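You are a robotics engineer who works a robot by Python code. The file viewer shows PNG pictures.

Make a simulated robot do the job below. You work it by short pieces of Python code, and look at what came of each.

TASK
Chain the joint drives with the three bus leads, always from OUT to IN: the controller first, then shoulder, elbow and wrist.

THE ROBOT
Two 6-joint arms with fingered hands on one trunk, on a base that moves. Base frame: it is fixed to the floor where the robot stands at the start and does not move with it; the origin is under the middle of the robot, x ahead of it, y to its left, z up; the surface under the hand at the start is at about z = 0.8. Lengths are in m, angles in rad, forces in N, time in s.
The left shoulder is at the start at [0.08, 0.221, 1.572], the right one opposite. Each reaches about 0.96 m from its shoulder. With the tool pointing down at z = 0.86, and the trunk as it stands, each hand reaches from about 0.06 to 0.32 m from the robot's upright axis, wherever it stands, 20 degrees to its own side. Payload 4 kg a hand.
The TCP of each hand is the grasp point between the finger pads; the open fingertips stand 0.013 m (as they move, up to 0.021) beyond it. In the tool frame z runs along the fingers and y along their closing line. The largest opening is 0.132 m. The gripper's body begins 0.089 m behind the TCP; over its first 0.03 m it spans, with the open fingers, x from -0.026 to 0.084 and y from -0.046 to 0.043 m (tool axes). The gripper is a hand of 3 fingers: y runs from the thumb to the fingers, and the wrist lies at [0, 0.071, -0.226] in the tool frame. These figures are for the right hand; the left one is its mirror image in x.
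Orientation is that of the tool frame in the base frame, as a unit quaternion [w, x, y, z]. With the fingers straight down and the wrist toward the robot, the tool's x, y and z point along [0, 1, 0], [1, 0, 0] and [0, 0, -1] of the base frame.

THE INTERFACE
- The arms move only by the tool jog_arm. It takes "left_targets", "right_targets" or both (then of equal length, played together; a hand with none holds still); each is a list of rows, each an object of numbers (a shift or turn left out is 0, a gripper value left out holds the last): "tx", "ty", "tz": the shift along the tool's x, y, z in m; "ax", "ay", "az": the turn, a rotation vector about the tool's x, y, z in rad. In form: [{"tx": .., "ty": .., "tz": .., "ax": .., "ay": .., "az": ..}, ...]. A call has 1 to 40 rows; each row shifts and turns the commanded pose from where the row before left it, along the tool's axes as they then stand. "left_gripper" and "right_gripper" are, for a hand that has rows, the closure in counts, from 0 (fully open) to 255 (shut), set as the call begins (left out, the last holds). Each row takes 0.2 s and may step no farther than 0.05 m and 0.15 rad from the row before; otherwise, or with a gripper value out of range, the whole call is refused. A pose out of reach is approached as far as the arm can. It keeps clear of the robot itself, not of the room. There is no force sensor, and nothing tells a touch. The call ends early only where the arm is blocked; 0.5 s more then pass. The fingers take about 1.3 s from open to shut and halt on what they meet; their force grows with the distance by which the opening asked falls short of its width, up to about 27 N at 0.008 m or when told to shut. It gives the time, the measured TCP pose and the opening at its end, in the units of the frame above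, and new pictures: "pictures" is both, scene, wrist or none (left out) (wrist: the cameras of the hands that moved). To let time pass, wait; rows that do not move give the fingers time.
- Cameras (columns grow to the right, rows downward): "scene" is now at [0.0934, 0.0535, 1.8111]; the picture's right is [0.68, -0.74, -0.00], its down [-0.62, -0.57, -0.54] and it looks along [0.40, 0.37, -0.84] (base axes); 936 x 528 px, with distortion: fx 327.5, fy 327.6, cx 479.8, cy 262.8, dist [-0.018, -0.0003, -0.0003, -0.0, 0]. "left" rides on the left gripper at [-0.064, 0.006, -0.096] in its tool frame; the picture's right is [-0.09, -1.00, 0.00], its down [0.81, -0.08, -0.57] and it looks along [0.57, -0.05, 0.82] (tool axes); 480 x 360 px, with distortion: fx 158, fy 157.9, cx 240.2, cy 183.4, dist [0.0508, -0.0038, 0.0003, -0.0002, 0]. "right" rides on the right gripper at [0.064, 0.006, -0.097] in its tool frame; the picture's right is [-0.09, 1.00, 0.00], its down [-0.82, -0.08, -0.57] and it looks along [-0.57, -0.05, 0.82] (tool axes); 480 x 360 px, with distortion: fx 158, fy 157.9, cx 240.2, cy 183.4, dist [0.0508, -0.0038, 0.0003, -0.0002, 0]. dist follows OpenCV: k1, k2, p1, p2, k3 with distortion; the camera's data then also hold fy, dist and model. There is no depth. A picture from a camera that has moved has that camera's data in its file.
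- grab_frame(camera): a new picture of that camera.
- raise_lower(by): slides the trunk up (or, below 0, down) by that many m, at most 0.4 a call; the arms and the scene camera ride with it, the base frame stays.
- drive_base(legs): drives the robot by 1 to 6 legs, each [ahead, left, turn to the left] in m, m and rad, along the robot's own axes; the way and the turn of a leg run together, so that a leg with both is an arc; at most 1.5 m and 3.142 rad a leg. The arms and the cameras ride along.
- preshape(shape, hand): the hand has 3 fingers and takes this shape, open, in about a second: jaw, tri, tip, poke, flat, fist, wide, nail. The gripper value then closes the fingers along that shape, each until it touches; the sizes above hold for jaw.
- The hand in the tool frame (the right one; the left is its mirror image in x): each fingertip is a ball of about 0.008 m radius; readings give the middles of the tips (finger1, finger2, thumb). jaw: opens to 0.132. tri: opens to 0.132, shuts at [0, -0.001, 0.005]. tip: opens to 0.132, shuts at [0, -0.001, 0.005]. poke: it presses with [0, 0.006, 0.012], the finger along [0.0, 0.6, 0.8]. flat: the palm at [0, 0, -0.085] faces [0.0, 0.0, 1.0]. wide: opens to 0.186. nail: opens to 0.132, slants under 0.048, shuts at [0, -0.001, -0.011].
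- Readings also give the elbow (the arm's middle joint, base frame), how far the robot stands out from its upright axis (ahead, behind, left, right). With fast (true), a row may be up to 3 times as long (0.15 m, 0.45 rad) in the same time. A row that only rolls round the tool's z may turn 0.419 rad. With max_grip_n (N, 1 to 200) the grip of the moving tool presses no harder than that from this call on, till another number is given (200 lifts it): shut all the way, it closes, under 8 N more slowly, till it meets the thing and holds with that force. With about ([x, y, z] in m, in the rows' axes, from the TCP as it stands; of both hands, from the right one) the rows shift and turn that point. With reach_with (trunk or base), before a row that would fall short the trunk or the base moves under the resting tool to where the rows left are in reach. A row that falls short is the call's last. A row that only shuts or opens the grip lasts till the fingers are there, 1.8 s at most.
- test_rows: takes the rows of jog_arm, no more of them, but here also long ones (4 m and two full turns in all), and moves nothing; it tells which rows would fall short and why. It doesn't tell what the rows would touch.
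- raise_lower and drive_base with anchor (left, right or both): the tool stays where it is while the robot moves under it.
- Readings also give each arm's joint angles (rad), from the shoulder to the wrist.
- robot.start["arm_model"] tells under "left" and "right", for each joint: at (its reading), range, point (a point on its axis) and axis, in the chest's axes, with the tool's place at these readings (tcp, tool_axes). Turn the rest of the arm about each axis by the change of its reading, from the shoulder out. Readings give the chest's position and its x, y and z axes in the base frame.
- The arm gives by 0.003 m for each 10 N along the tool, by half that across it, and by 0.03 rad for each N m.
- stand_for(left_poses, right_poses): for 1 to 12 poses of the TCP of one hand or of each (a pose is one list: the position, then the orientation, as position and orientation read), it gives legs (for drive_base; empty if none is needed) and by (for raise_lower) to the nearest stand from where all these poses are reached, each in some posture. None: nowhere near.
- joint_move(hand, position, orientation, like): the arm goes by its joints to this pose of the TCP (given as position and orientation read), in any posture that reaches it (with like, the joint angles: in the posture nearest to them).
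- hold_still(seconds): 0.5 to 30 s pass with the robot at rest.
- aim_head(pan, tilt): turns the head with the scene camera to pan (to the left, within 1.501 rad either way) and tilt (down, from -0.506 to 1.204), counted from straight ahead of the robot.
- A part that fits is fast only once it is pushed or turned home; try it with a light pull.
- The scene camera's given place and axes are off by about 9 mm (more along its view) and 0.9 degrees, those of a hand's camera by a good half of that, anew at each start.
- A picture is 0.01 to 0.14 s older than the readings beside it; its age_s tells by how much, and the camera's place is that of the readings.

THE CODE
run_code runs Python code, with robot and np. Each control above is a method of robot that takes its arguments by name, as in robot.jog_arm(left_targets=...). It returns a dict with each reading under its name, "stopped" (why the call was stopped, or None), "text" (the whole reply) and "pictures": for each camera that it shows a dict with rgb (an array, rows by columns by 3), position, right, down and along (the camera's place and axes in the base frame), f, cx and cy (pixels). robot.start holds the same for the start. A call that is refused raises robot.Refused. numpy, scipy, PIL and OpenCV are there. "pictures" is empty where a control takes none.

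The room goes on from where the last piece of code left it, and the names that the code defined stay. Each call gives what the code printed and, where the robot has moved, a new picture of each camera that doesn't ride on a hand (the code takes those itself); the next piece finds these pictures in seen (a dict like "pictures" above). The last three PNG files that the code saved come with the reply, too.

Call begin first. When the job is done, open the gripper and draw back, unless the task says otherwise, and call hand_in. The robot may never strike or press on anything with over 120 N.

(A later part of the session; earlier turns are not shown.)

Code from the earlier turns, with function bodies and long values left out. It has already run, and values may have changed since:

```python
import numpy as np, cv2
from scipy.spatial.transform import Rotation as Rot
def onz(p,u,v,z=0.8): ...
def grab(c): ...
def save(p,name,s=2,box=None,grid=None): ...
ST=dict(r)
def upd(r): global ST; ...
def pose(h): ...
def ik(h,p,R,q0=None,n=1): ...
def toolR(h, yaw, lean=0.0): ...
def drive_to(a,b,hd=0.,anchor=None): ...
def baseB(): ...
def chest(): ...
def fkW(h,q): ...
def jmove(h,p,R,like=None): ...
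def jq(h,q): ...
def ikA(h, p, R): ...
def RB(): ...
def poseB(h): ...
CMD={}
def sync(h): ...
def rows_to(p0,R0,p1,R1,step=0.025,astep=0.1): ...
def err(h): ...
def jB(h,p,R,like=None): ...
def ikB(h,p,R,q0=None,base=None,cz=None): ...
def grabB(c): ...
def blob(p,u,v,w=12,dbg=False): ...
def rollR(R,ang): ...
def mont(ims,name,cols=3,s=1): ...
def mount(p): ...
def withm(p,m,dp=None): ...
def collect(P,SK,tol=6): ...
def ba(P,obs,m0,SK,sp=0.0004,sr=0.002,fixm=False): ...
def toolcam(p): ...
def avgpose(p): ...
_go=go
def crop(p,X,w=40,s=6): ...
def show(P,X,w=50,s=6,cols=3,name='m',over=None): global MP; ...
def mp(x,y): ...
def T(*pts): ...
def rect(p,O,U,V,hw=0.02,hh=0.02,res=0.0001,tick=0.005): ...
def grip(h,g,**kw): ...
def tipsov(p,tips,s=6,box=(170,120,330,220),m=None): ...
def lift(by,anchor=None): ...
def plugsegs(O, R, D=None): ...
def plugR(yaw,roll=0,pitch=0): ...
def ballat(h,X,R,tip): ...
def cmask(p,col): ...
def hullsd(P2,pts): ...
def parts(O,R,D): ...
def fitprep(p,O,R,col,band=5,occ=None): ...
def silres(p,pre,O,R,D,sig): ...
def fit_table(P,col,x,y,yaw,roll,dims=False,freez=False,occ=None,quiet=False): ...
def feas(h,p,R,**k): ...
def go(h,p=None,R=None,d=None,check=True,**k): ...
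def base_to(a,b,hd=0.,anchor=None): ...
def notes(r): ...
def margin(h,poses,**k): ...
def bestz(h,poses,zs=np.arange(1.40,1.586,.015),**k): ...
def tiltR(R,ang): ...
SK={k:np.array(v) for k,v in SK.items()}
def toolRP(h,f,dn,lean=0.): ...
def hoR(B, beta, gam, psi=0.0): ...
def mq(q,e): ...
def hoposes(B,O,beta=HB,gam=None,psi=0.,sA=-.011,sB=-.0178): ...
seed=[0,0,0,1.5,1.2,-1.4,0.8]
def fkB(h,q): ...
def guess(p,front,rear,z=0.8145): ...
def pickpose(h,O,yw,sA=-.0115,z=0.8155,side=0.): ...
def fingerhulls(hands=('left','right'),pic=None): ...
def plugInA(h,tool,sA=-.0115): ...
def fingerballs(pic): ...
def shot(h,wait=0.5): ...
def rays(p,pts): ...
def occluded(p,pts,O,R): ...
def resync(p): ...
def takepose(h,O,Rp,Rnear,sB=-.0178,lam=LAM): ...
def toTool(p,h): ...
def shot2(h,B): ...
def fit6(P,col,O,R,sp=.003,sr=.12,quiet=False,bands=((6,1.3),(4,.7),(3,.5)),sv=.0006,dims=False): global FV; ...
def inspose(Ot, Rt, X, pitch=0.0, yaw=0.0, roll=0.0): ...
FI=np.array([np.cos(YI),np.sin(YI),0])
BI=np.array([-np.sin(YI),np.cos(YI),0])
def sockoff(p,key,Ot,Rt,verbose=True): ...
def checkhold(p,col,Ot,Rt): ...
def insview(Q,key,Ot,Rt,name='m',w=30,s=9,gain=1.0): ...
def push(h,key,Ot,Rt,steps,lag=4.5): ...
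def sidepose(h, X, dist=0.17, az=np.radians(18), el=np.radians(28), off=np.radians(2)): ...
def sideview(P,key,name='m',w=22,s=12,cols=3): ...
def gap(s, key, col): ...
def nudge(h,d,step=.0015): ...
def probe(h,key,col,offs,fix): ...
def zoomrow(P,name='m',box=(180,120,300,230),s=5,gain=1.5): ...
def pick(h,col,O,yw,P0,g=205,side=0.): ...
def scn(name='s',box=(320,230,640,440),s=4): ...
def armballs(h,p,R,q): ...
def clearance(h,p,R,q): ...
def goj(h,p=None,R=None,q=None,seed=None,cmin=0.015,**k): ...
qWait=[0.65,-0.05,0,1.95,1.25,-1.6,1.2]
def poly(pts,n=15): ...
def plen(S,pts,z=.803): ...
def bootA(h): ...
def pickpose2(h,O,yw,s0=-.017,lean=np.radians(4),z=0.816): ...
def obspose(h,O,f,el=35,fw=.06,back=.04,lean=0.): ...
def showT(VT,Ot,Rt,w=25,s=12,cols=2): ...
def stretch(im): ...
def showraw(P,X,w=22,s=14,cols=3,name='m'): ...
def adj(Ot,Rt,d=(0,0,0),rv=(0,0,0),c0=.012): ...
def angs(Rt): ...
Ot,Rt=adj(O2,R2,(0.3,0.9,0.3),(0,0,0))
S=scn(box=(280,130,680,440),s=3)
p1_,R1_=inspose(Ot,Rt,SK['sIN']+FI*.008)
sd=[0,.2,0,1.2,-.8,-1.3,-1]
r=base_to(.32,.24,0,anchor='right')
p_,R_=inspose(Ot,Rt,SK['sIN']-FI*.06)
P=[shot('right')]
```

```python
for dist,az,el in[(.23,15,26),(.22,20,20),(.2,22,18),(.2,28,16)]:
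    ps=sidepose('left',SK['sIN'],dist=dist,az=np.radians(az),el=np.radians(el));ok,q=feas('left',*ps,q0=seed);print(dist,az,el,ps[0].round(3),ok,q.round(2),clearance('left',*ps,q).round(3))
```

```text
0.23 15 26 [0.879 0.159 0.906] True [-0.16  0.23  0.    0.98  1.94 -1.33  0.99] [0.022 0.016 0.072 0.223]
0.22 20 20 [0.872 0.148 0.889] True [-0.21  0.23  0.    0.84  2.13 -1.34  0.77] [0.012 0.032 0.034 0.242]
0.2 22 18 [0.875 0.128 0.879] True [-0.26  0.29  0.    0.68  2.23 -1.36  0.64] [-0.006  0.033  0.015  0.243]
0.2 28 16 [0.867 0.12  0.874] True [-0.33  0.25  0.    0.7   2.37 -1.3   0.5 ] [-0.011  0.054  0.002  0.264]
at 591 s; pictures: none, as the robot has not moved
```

```python
ps=sidepose('left',SK['sIN'],dist=.23,az=np.radians(15),el=np.radians(26))
goj('left',ps[0]+[-.01,.06,.05],ps[1],seed=seed)
go('right',inspose(Ot,Rt,SK['sIN']-FI*.022)[0])
go('left',*ps)
b,s=shot2('left','right');e,ar=sockoff(b,'sIN',Ot,Rt)
def both(b,s,key,Ot,Rt,w=26,sc=14):
    t,R=b['tool'];O=t+R@Ot;Rw=R@Rt;X=SK[key];Rs=np.array([FI,-BI,[0,0,-1]]).T
    ov=plugsegs(O,Rw)+[[X+Rs@np.array([0,i*.0065,j*.00465]) for i,j in[(1,1),(1,-1),(-1,-1),(-1,1),(1,1)]]]
    Q=[dict(p,rgb=np.clip(p['rgb']*1.5,0,255).astype(np.uint8)) for p in(b,s)]
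    show(Q,(O+X)/2,w=w,s=sc,cols=2,name='raw');show(Q,(O+X)/2,w=w,s=sc,cols=2,over=ov)
both(b,s,'sIN',Ot,Rt);save(s,'l',s=2)
```

```text
clearance (arm,boxes,top,wall) [0.064 0.05  0.122 0.232] start [0.301 0.153 0.197 0.298]
left at [0.8676 0.2186 0.9548] err [-1.4 -0.6 -1.1] [0.27 0.01 0.16] w 0.0152 q [-0.02  0.1   0.    1.31  1.85 -1.39  1.23]
right at [0.9267 0.0565 0.8496] err mm [ 0.6  0.3 -1. ] deg [-0.21 -0.01 -0.24] w 0.0107 q [-0.19  0.38  0.    1.2  -0.63 -1.59 -1.44]
left at [0.8806 0.1598 0.9056] err mm [ 1.6  0.6 -0.3] deg [0.11 0.02 0.16] w 0.0152 q [-0.16  0.21  0.    1.02  1.93 -1.32  1.  ]
sIN seen at [0.9658 0.0578 0.8441] area 1.27 tip->socket (f,b,z) mm [8.5 0.6 1.1]
at 598 s; pictures: scene, raw.png, m.png, l.png
```

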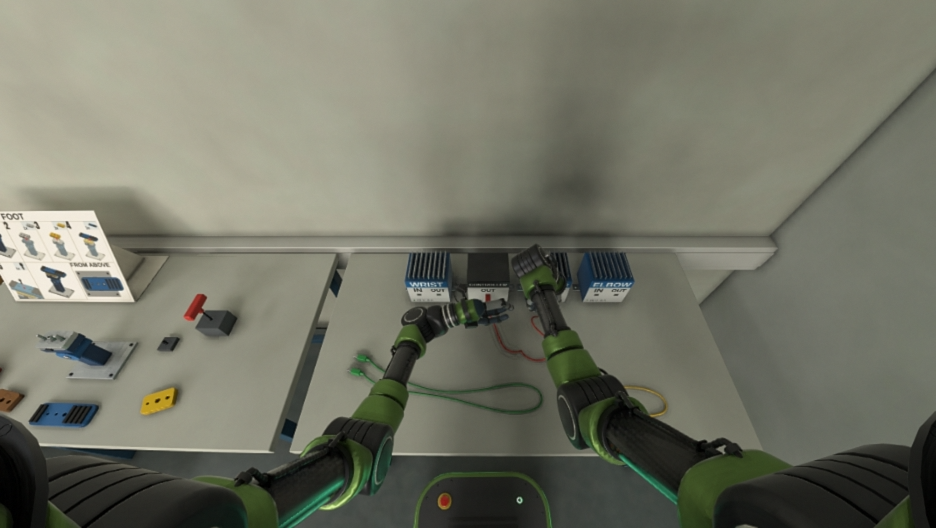

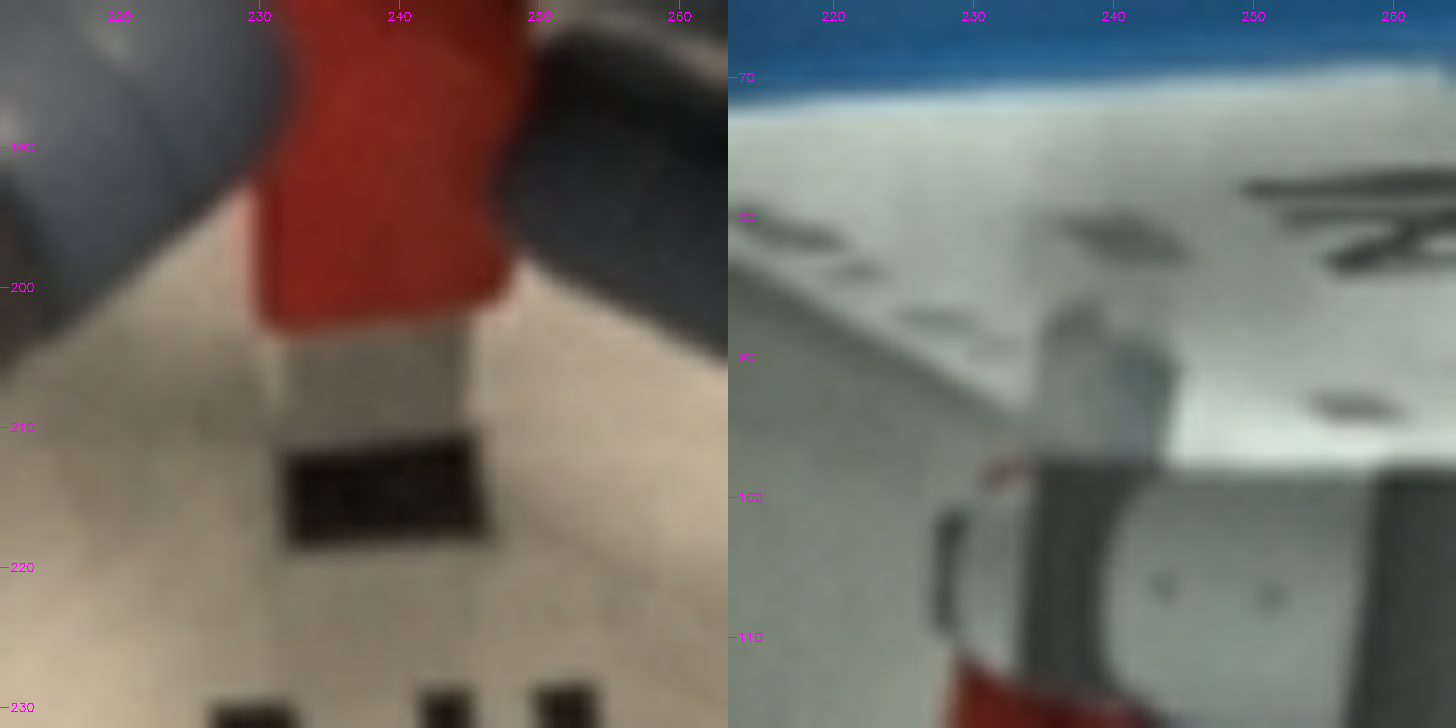

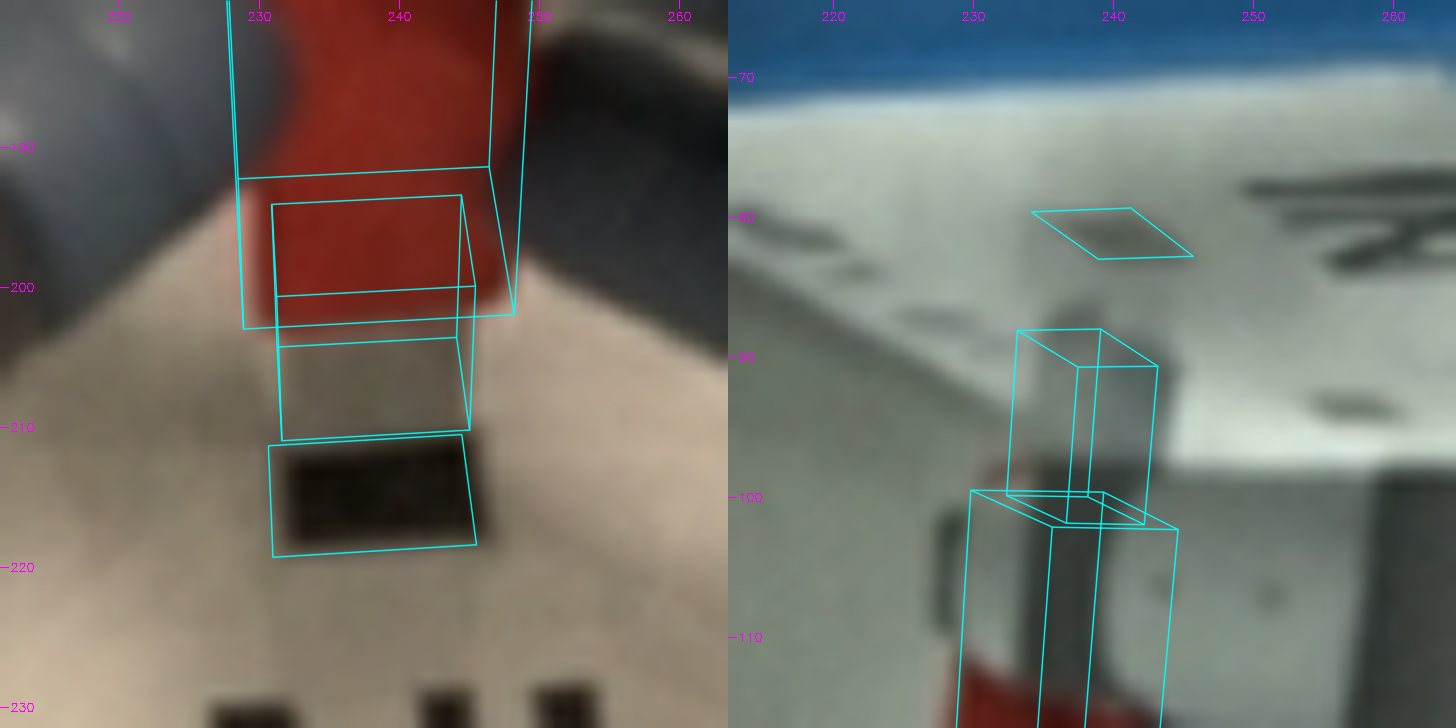

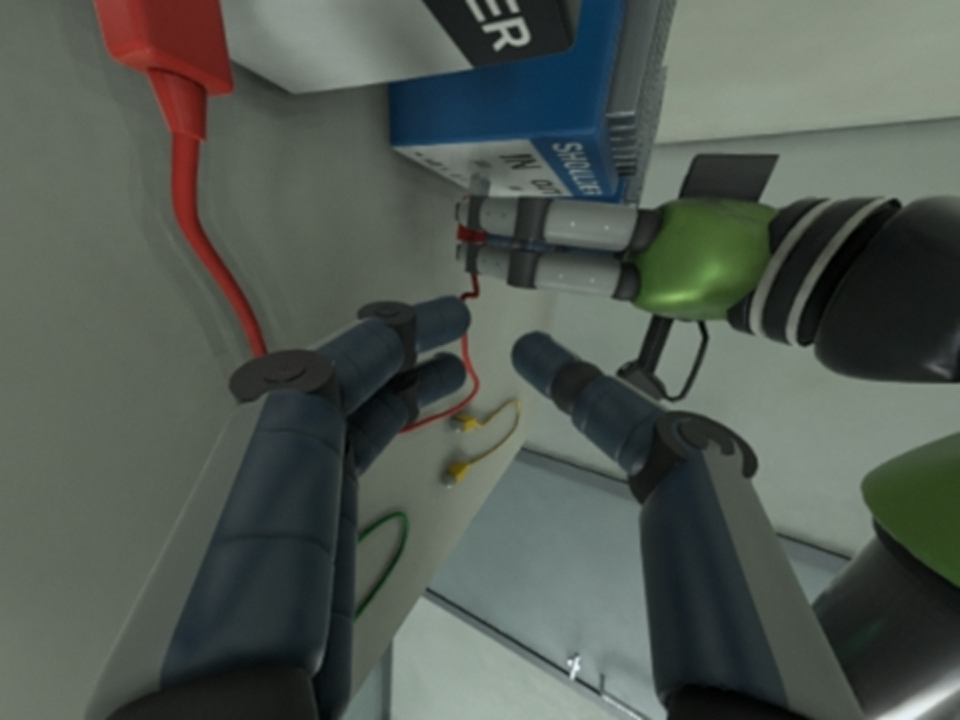

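```python
Ot,Rt=adj(Ot,Rt,(0.3,-0.2,-0.5),(-3.3,0,0));print(Ot,angs(Rt))
def servo(h,key,Ot,Rt,g,e=None,dz=0.,db=0.):
    # move so that body front is g from face; corrections from the last measured offset e (f,b,z)
    p=shot(h,0.5);e,ar=sockoff(p,key,Ot,Rt)
    t,R=p['tool'];O=t+R@Ot;tip=O+R@Rt[:,0]*.0125
    Rd=inspose(Ot,Rt,O)[1]
    Xs=tip+e[0]*FI+e[1]*BI+[0,0,e[2]]
    pd=Xs-FI*g-Rd@Ot+BI*db+[0,0,dz]
    pc,Rc=CMD[h];Rn=Rd@R.T@Rc
    _go(h,pc+(pd-t),Rn,step=.004,quiet=True)
    return Xs
Xs=servo('right','sIN',Ot,Rt,.0195)
b,s=shot2('left','right');e,ar=sockoff(b,'sIN',Ot,Rt);both(b,s,'sIN',Ot,Rt)
```

```text
[-0.0176 -0.0005  0.0068] lean 3.4 yaw -5.6 roll -8.0
sIN seen at [0.9658 0.0577 0.8442] area 1.27 tip->socket (f,b,z) mm [8.2 0.2 0.5]
sIN seen at [0.9658 0.058  0.845 ] area 1.15 tip->socket (f,b,z) mm [ 7.4 -0.2  0.6]
at 600 s; pictures: scene, raw.png, m.png
```

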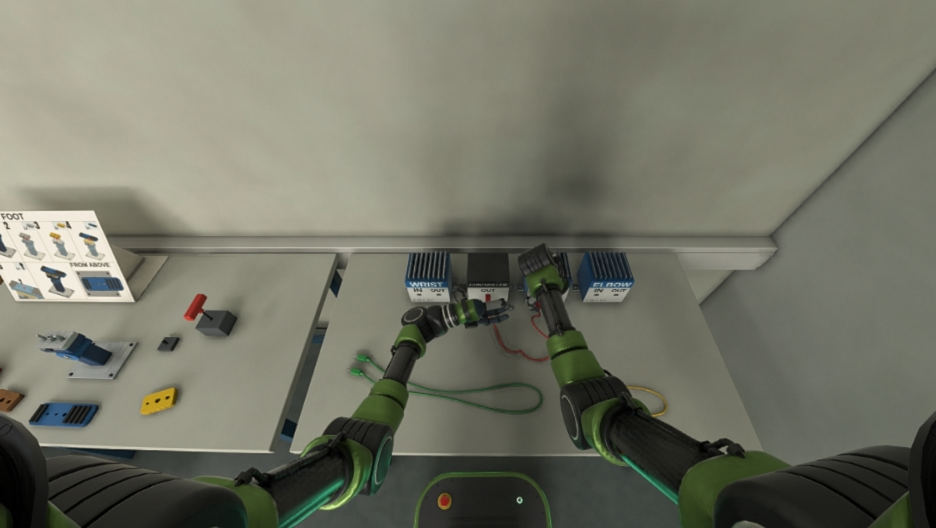

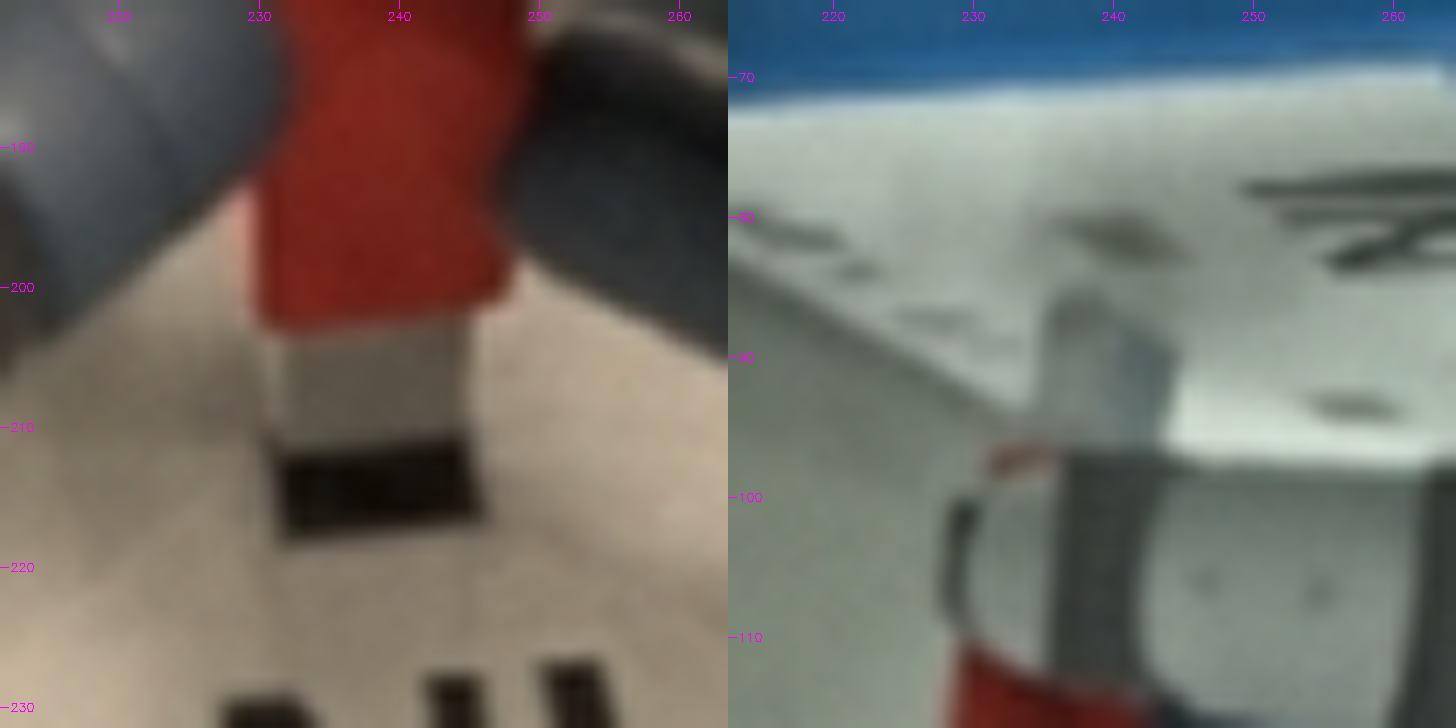

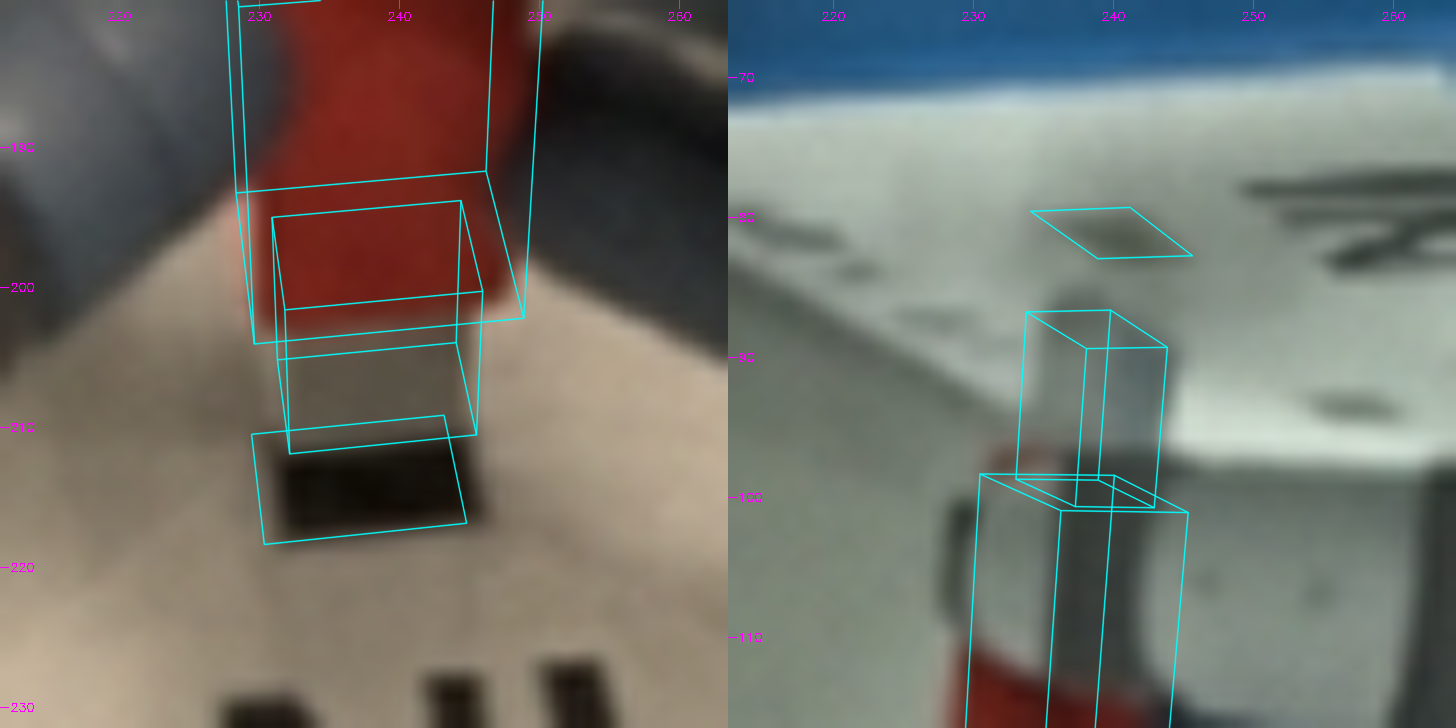

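```python
def pushin(h,key,Ot,Rt,steps,lag=4.0,e0=None,side=None):
    out=[]
    if e0 is None: p=shot(h,0);e0=p['tool'][0]-CMD[h][0]
    for dx in steps:
        nudge(h,FI*dx/1000,step=.002);p=shot(h);t,R=p['tool'];l=(t-CMD[h][0]-e0)*1000
        if side is not None: out.append((p,dict(side,rgb=grab(side['name'])['rgb'])))
        else: out.append((p,None))
        print('cmd gap %.1f meas gap %.1f'%(((SK[key]-(CMD[h][0]+e0+R@Ot))@FI)*1000,((SK[key]-t-R@Ot)@FI)*1000),'lag',l.round(1),'deg',err(h)[1].round(1),'tips y',(np.array(ST[h+'_fingertips'])[:,1]*1000).round(1))
        if -l[0]>lag: break
    return out,e0
def strip(out,key,w=22,sc=9):
    X=SK[key]-FI*.012;Q=[o[0] for o in out]+[o[1] for o in out if o[1] is not None]
    show([dict(p,rgb=np.clip(p['rgb']*1.4,0,255).astype(np.uint8)) for p in Q],X,w=w,s=sc,cols=len(out))
nudge('right',np.array([0,0,.0004]))
out,e0=pushin('right','sIN',Ot,Rt,[5,3,3,2],side=s,lag=2.5);strip(out,'sIN')
```

```text
cmd gap 14.6 meas gap 14.4 lag [ 0.1 -1.3  0.8] deg [-0.2  0.1 -0.1] tips y [ 10.3  11.5 -13. ]
cmd gap 11.6 meas gap 12.0 lag [-0.4 -1.1  1. ] deg [-0.2  0.2  0. ] tips y [ 10.3  13.  -13. ]
cmd gap 8.6 meas gap 12.4 lag [-3.8 -1.8  0.6] deg [-0.1  0.4  0.2] tips y [ 10.3  13.  -13. ]
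at 605 s; pictures: scene, m.png
```

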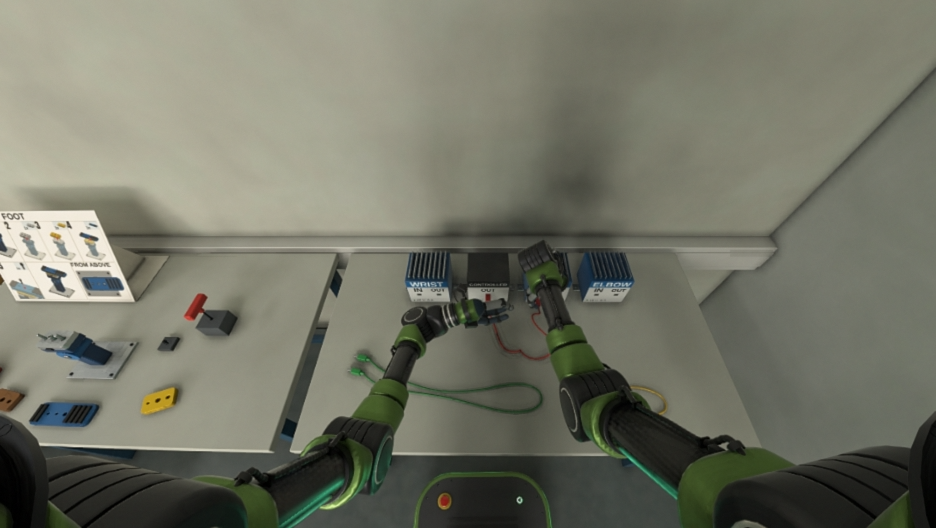

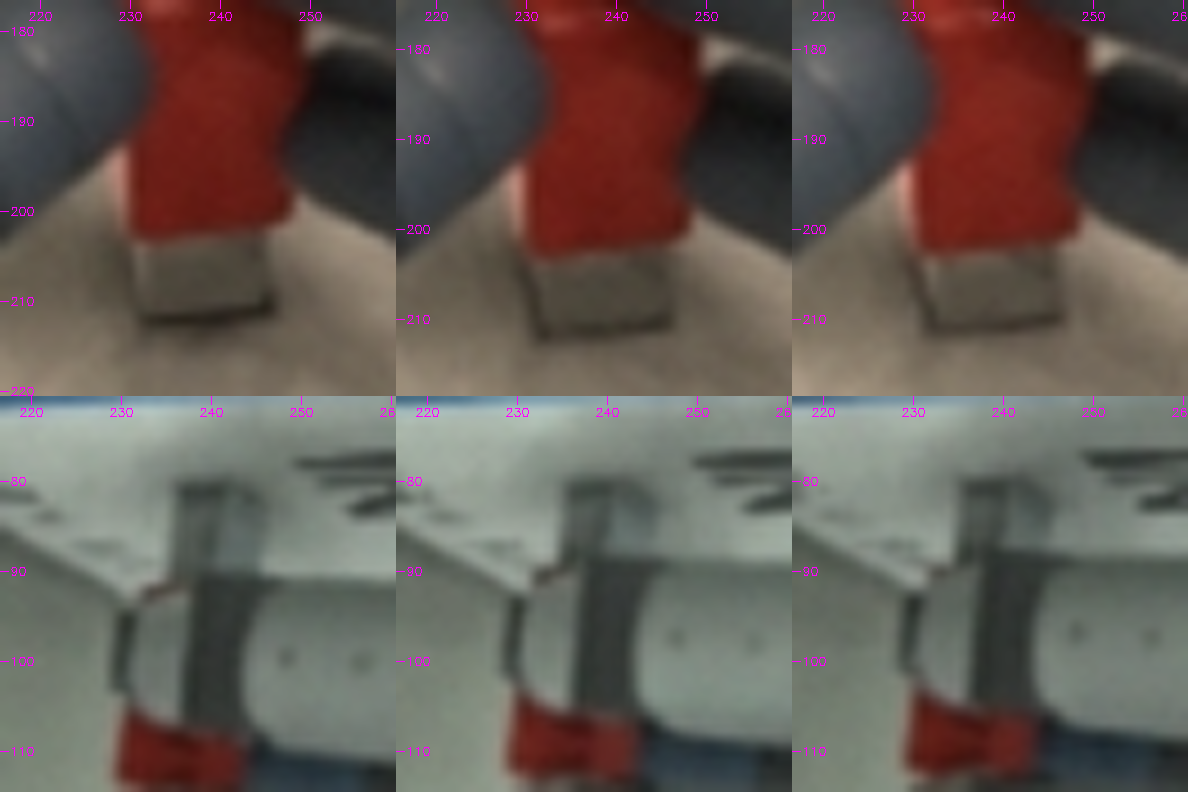

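```python
nudge('right',-FI*.002)
save(out[-1][1],'l',s=5,box=(200,40,440,200));save(out[-1][0],'r',s=2.5);save(s,'l0',s=5,box=(200,40,440,200))
```

```text
at 605 s; pictures: scene, l.png, r.png, l0.png
```

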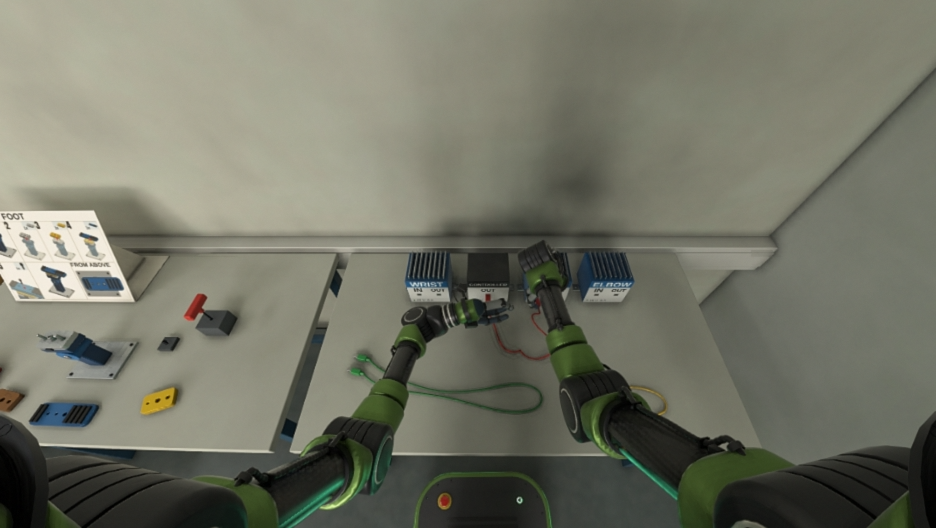

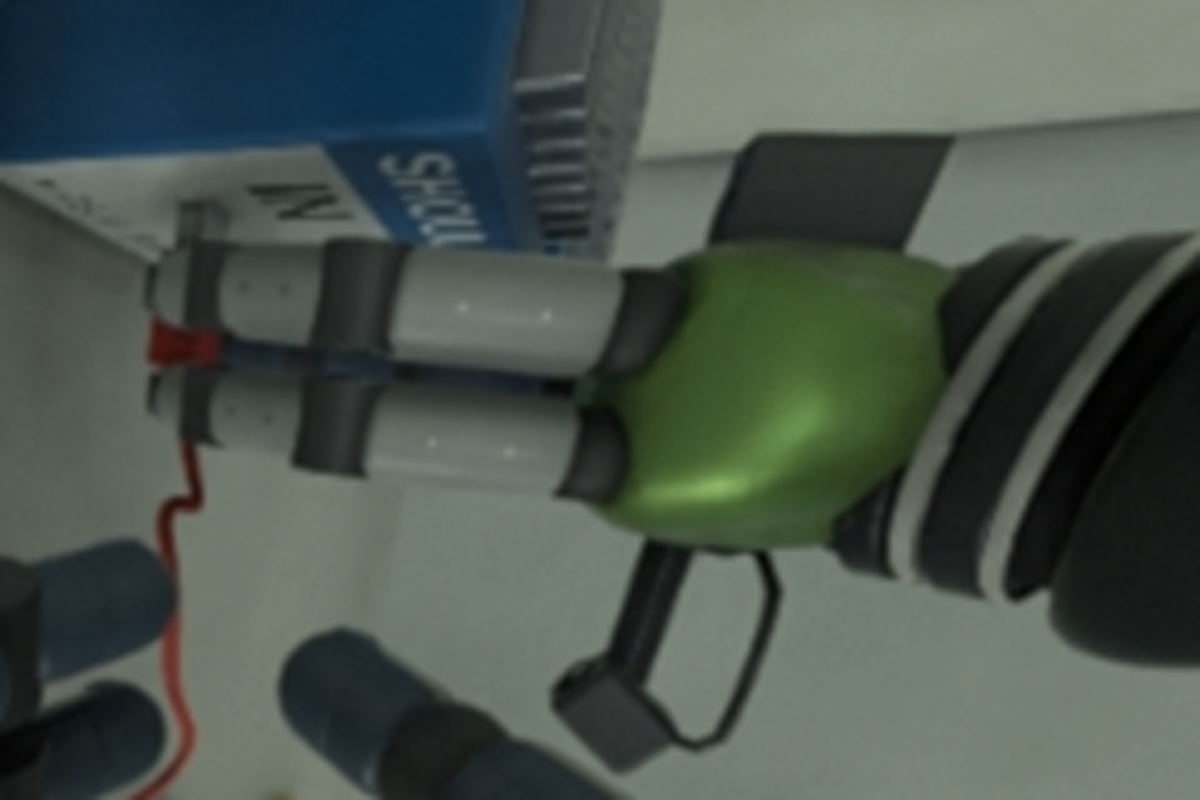

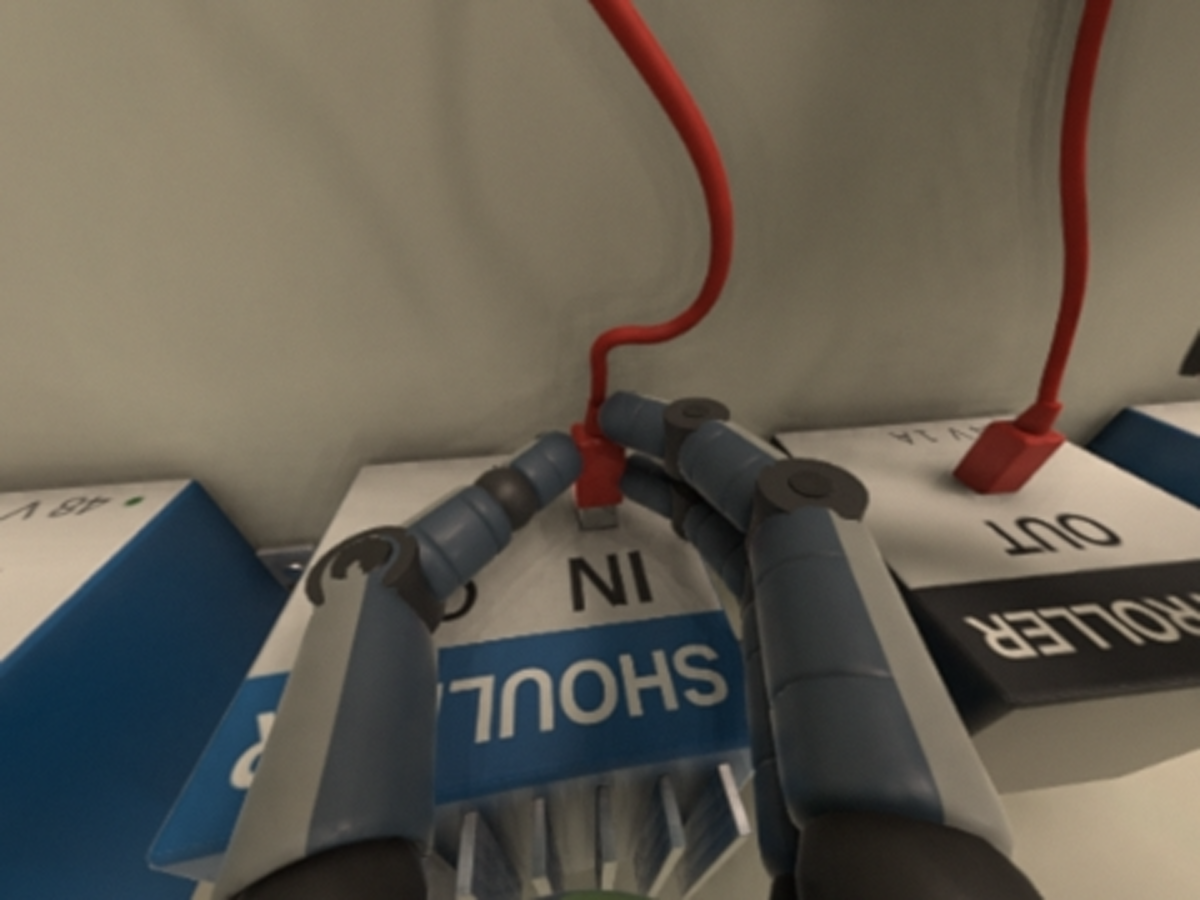

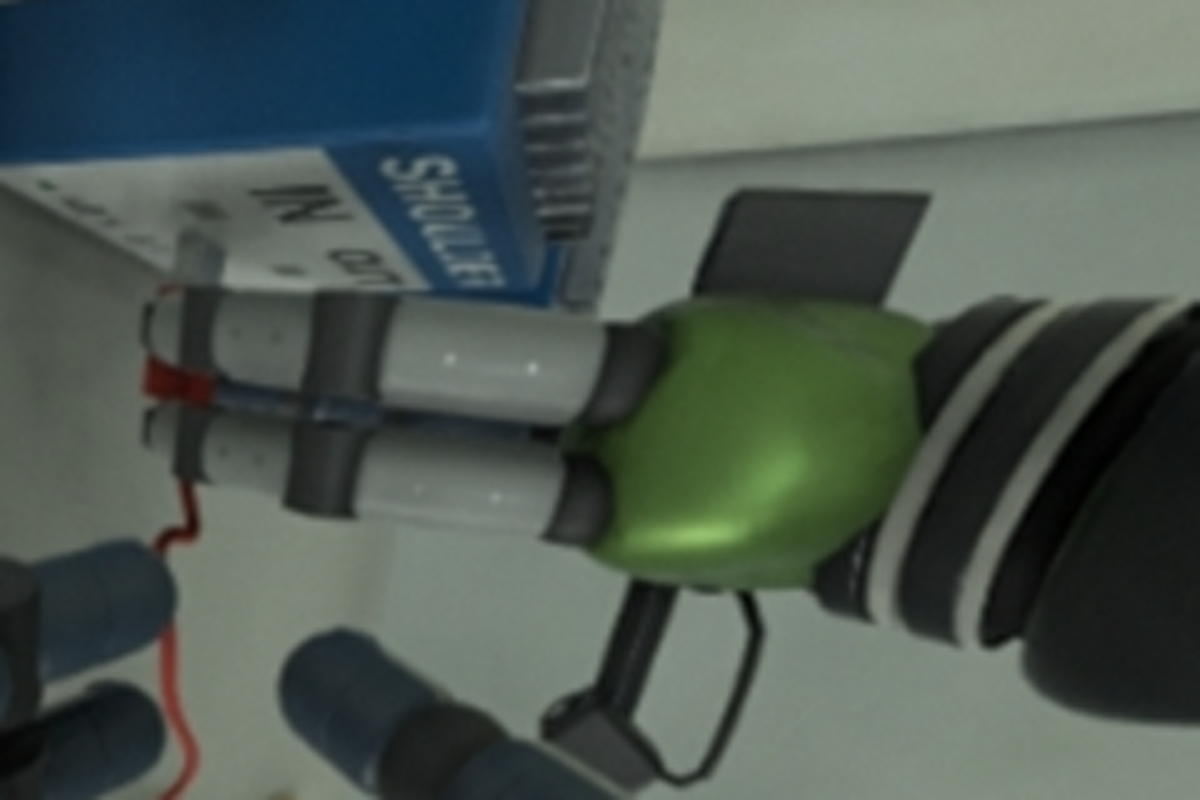

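```python
b2=shot('right');s2=dict(s,rgb=grab('left')['rgb']);print(err('right'),ST['right_fingertips'])
def zr(P,box,s=20,name='m',cols=4):
    ims=[]
    for p in P:
        x0,y0,x1,y1=box;im=stretch(p['rgb'][y0:y1,x0:x1].copy());im=cv2.resize(im,None,fx=s,fy=s,interpolation=cv2.INTER_CUBIC).copy()
        for x in range((x0//5+1)*5,x1,5):
            X_=int((x-x0+.5)*s);cv2.line(im,(X_,0),(X_,8),(255,0,255),1);cv2.putText(im,str(x),(X_-12,20),0,.4,(255,0,255),1)
        for y in range((y0//5+1)*5,y1,5):
            Y_=int((y-y0+.5)*s);cv2.line(im,(0,Y_),(8,Y_),(255,0,255),1);cv2.putText(im,str(y),(10,Y_+4),0,.4,(255,0,255),1)
        ims.append(im)
    mont(ims,name,cols=cols)
zr([o[0] for o in out]+[b2],(225,196,253,220),s=16,name='r')
zr([o[1] for o in out]+[s2],(226,72,254,96),s=16,name='l')
```

```text
(array([-0.9119, -0.0369, -0.8124]), array([-0.0442,  0.3128,  0.0419])) [[0.0119, 0.0103, 0.0052], [-0.0122, 0.013, 0.0056], [0.0001, -0.013, 0.0024]]
at 606 s; pictures: scene, r.png, l.png
```

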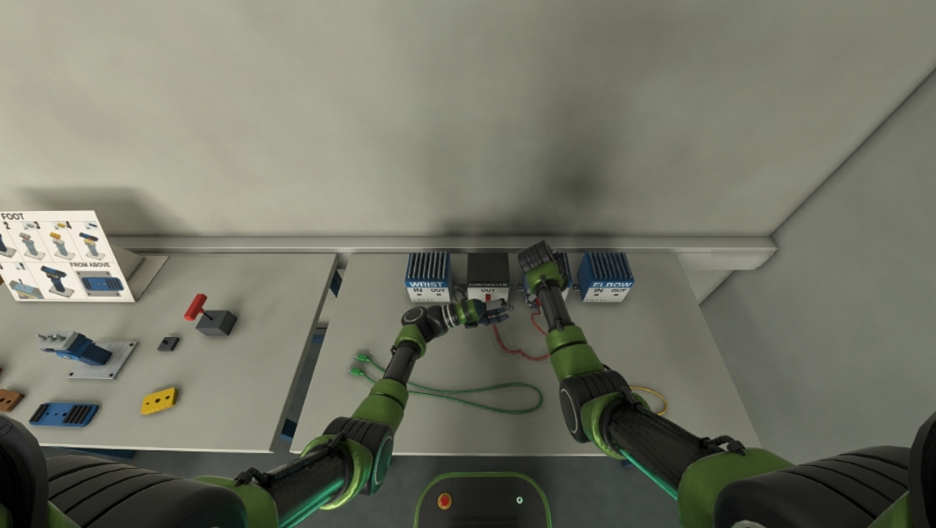

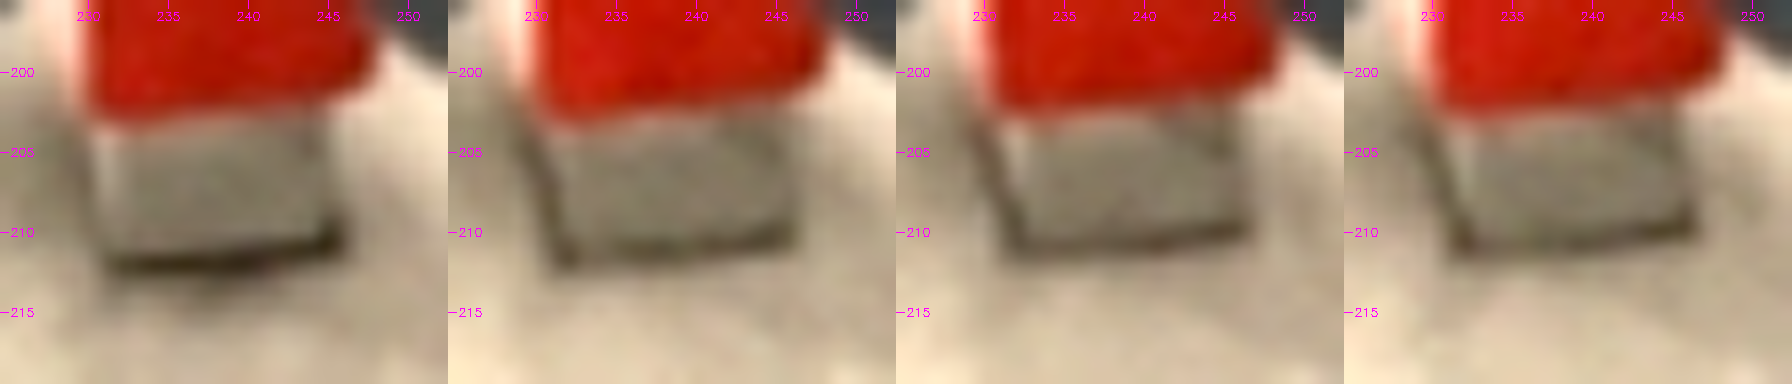

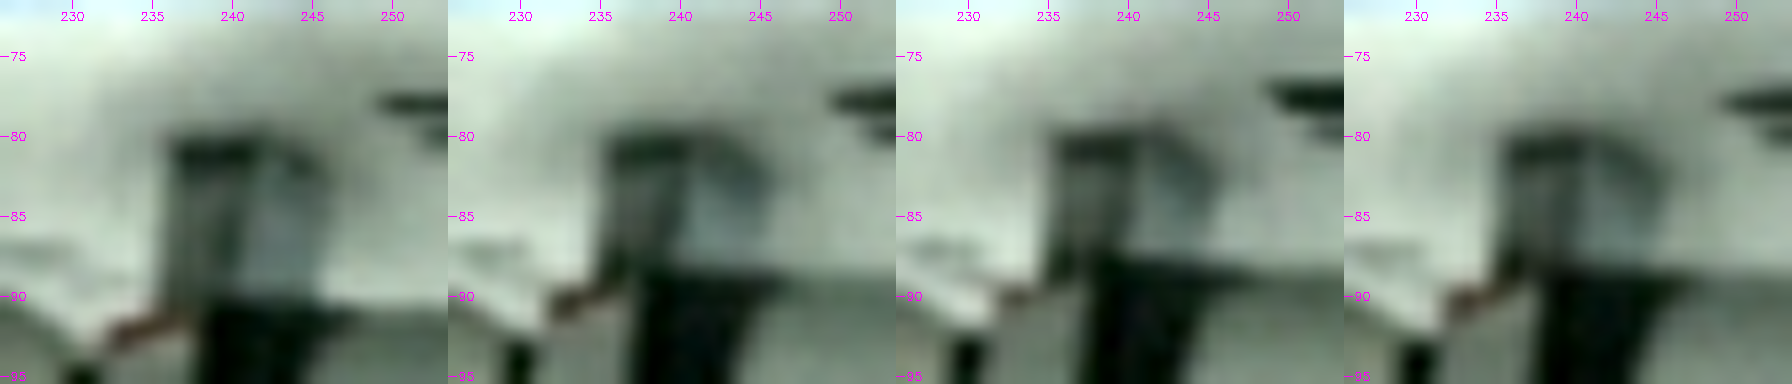

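```python
def st(h,key,Ot,Rt,side=None):
    p=shot(h);t,R=p['tool'];O=t+R@Ot;e=O-SK[key];l=(t-CMD[h][0])*1000
    print('front at (f,b,z)',(np.array([e@FI,e@BI,e[2]])*1000).round(1),'lag',l.round(1),'tips y',(np.array(ST[h+'_fingertips'])[:,1]*1000).round(1))
    return p,(dict(side,rgb=grab(side['name'])['rgb']) if side is not None else None)
for o in out:
    t,R=o[0]['tool'];e=t+R@Ot-SK['sIN'];print((np.array([e@FI,e@BI,e[2]])*1000).round(1))
o2=[st('right','sIN',Ot,Rt,s)]
nudge('right',np.array([0,0,.0008]));o2.append(st('right','sIN',Ot,Rt,s))
nudge('right',np.array([0,0.0005,.0006]));o2.append(st('right','sIN',Ot,Rt,s))
nudge('right',FI*.0012);o2.append(st('right','sIN',Ot,Rt,s))
zr([o[0] for o in o2],(225,196,253,220),s=16,name='r')
zr([o[1] for o in o2],(226,72,254,96),s=16,name='l')
```

```text
[-14.4   0.3   0.9]
[-12.    0.5   1. ]
[-12.4  -0.2   0.6]
front at (f,b,z) [-11.9   0.3   0.7] lag [-0.4 -0.  -0.6] tips y [ 10.3  13.  -13. ]
front at (f,b,z) [-12.    0.4   1.1] lag [-0.4  0.  -1.1] tips y [ 10.3  13.  -13. ]
front at (f,b,z) [-11.4   1.    1.9] lag [ 0.1  0.2 -0.9] tips y [ 10.3  13.  -13. ]
front at (f,b,z) [-11.6   0.8   1.3] lag [-1.2 -0.1 -1.4] tips y [ 10.3  13.  -13. ]
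at 609 s; pictures: scene, r.png, l.png
```

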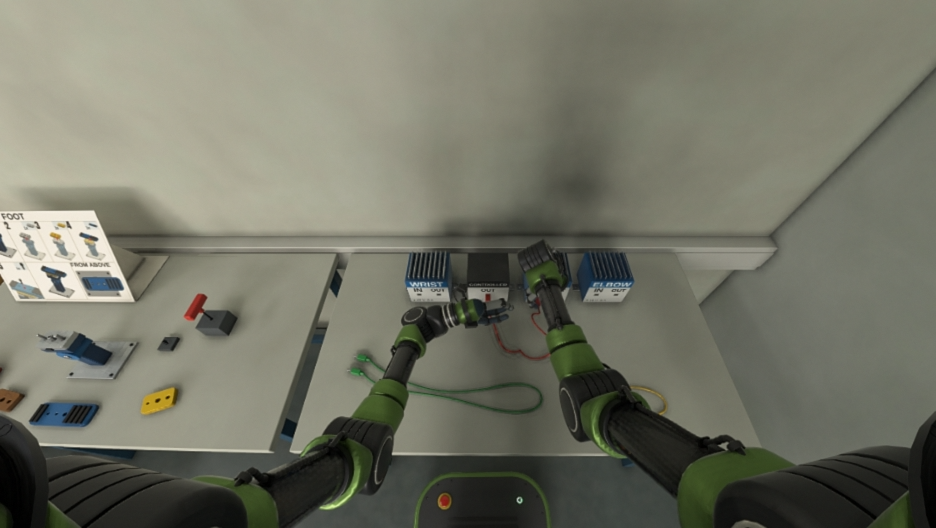

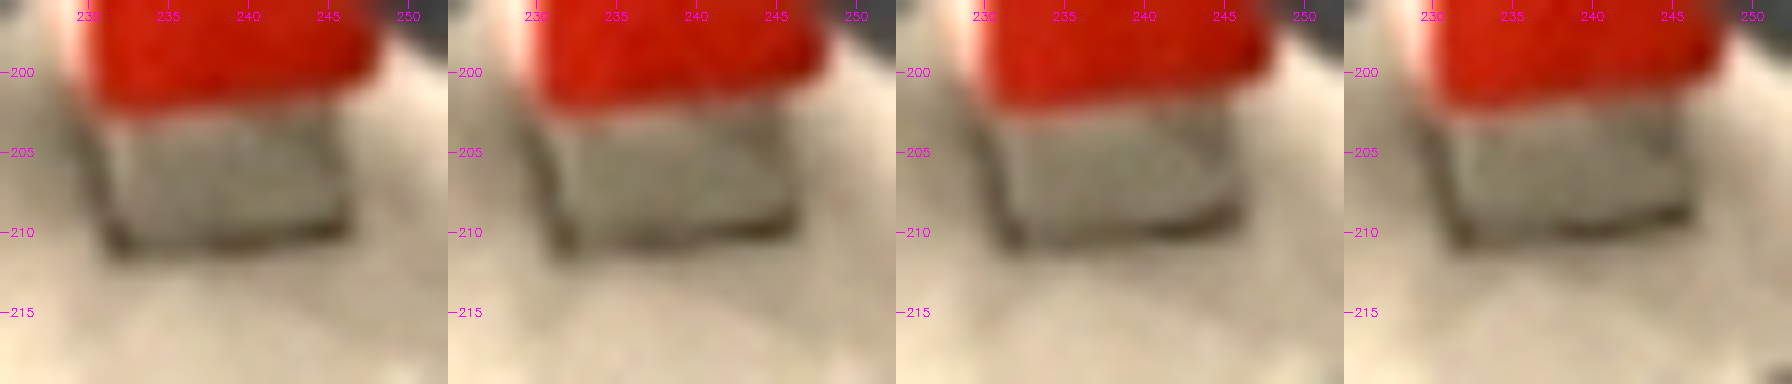

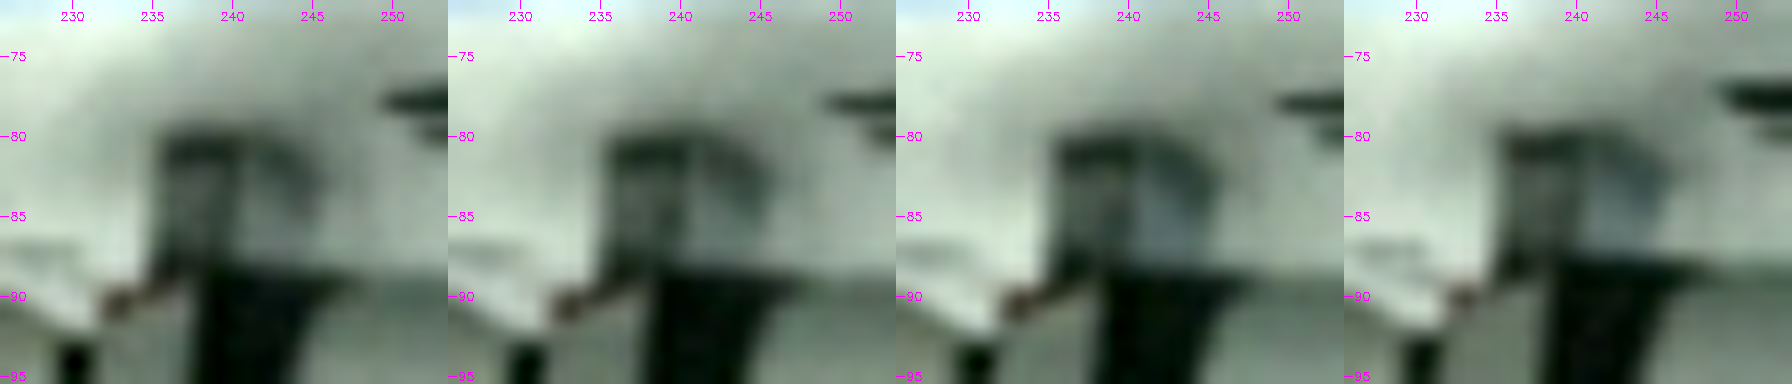

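```python
def rotabout(h,X,rv,d=(0,0,0),astep=.02):
    p,R=CMD[h];Q=Rot.from_rotvec(np.radians(rv)).as_matrix()
    return _go(h,X+Q@(p-X)+np.array(d),Q@R,step=.002,astep=astep,quiet=True)
rotabout('right',SK['sIN']+[0,.0007,.0007],FI*4.0,d=[0,0,-.0005])
o2=[st('right','sIN',Ot,Rt,s)]
nudge('right',FI*.0015);o2.append(st('right','sIN',Ot,Rt,s))
zr([o[0] for o in o2],(225,196,253,220),s=16,name='r')
zr([o[1] for o in o2],(226,72,254,96),s=16,name='l')
```

```text
front at (f,b,z) [-10.2   0.3   0.8] lag [ 0.2 -0.4 -1.5] tips y [ 10.3  13.  -13. ]
front at (f,b,z) [-9.8  0.6  1.3] lag [-0.9 -0.  -1. ] tips y [ 10.3  13.  -13. ]
at 612 s; pictures: scene, r.png, l.png
```

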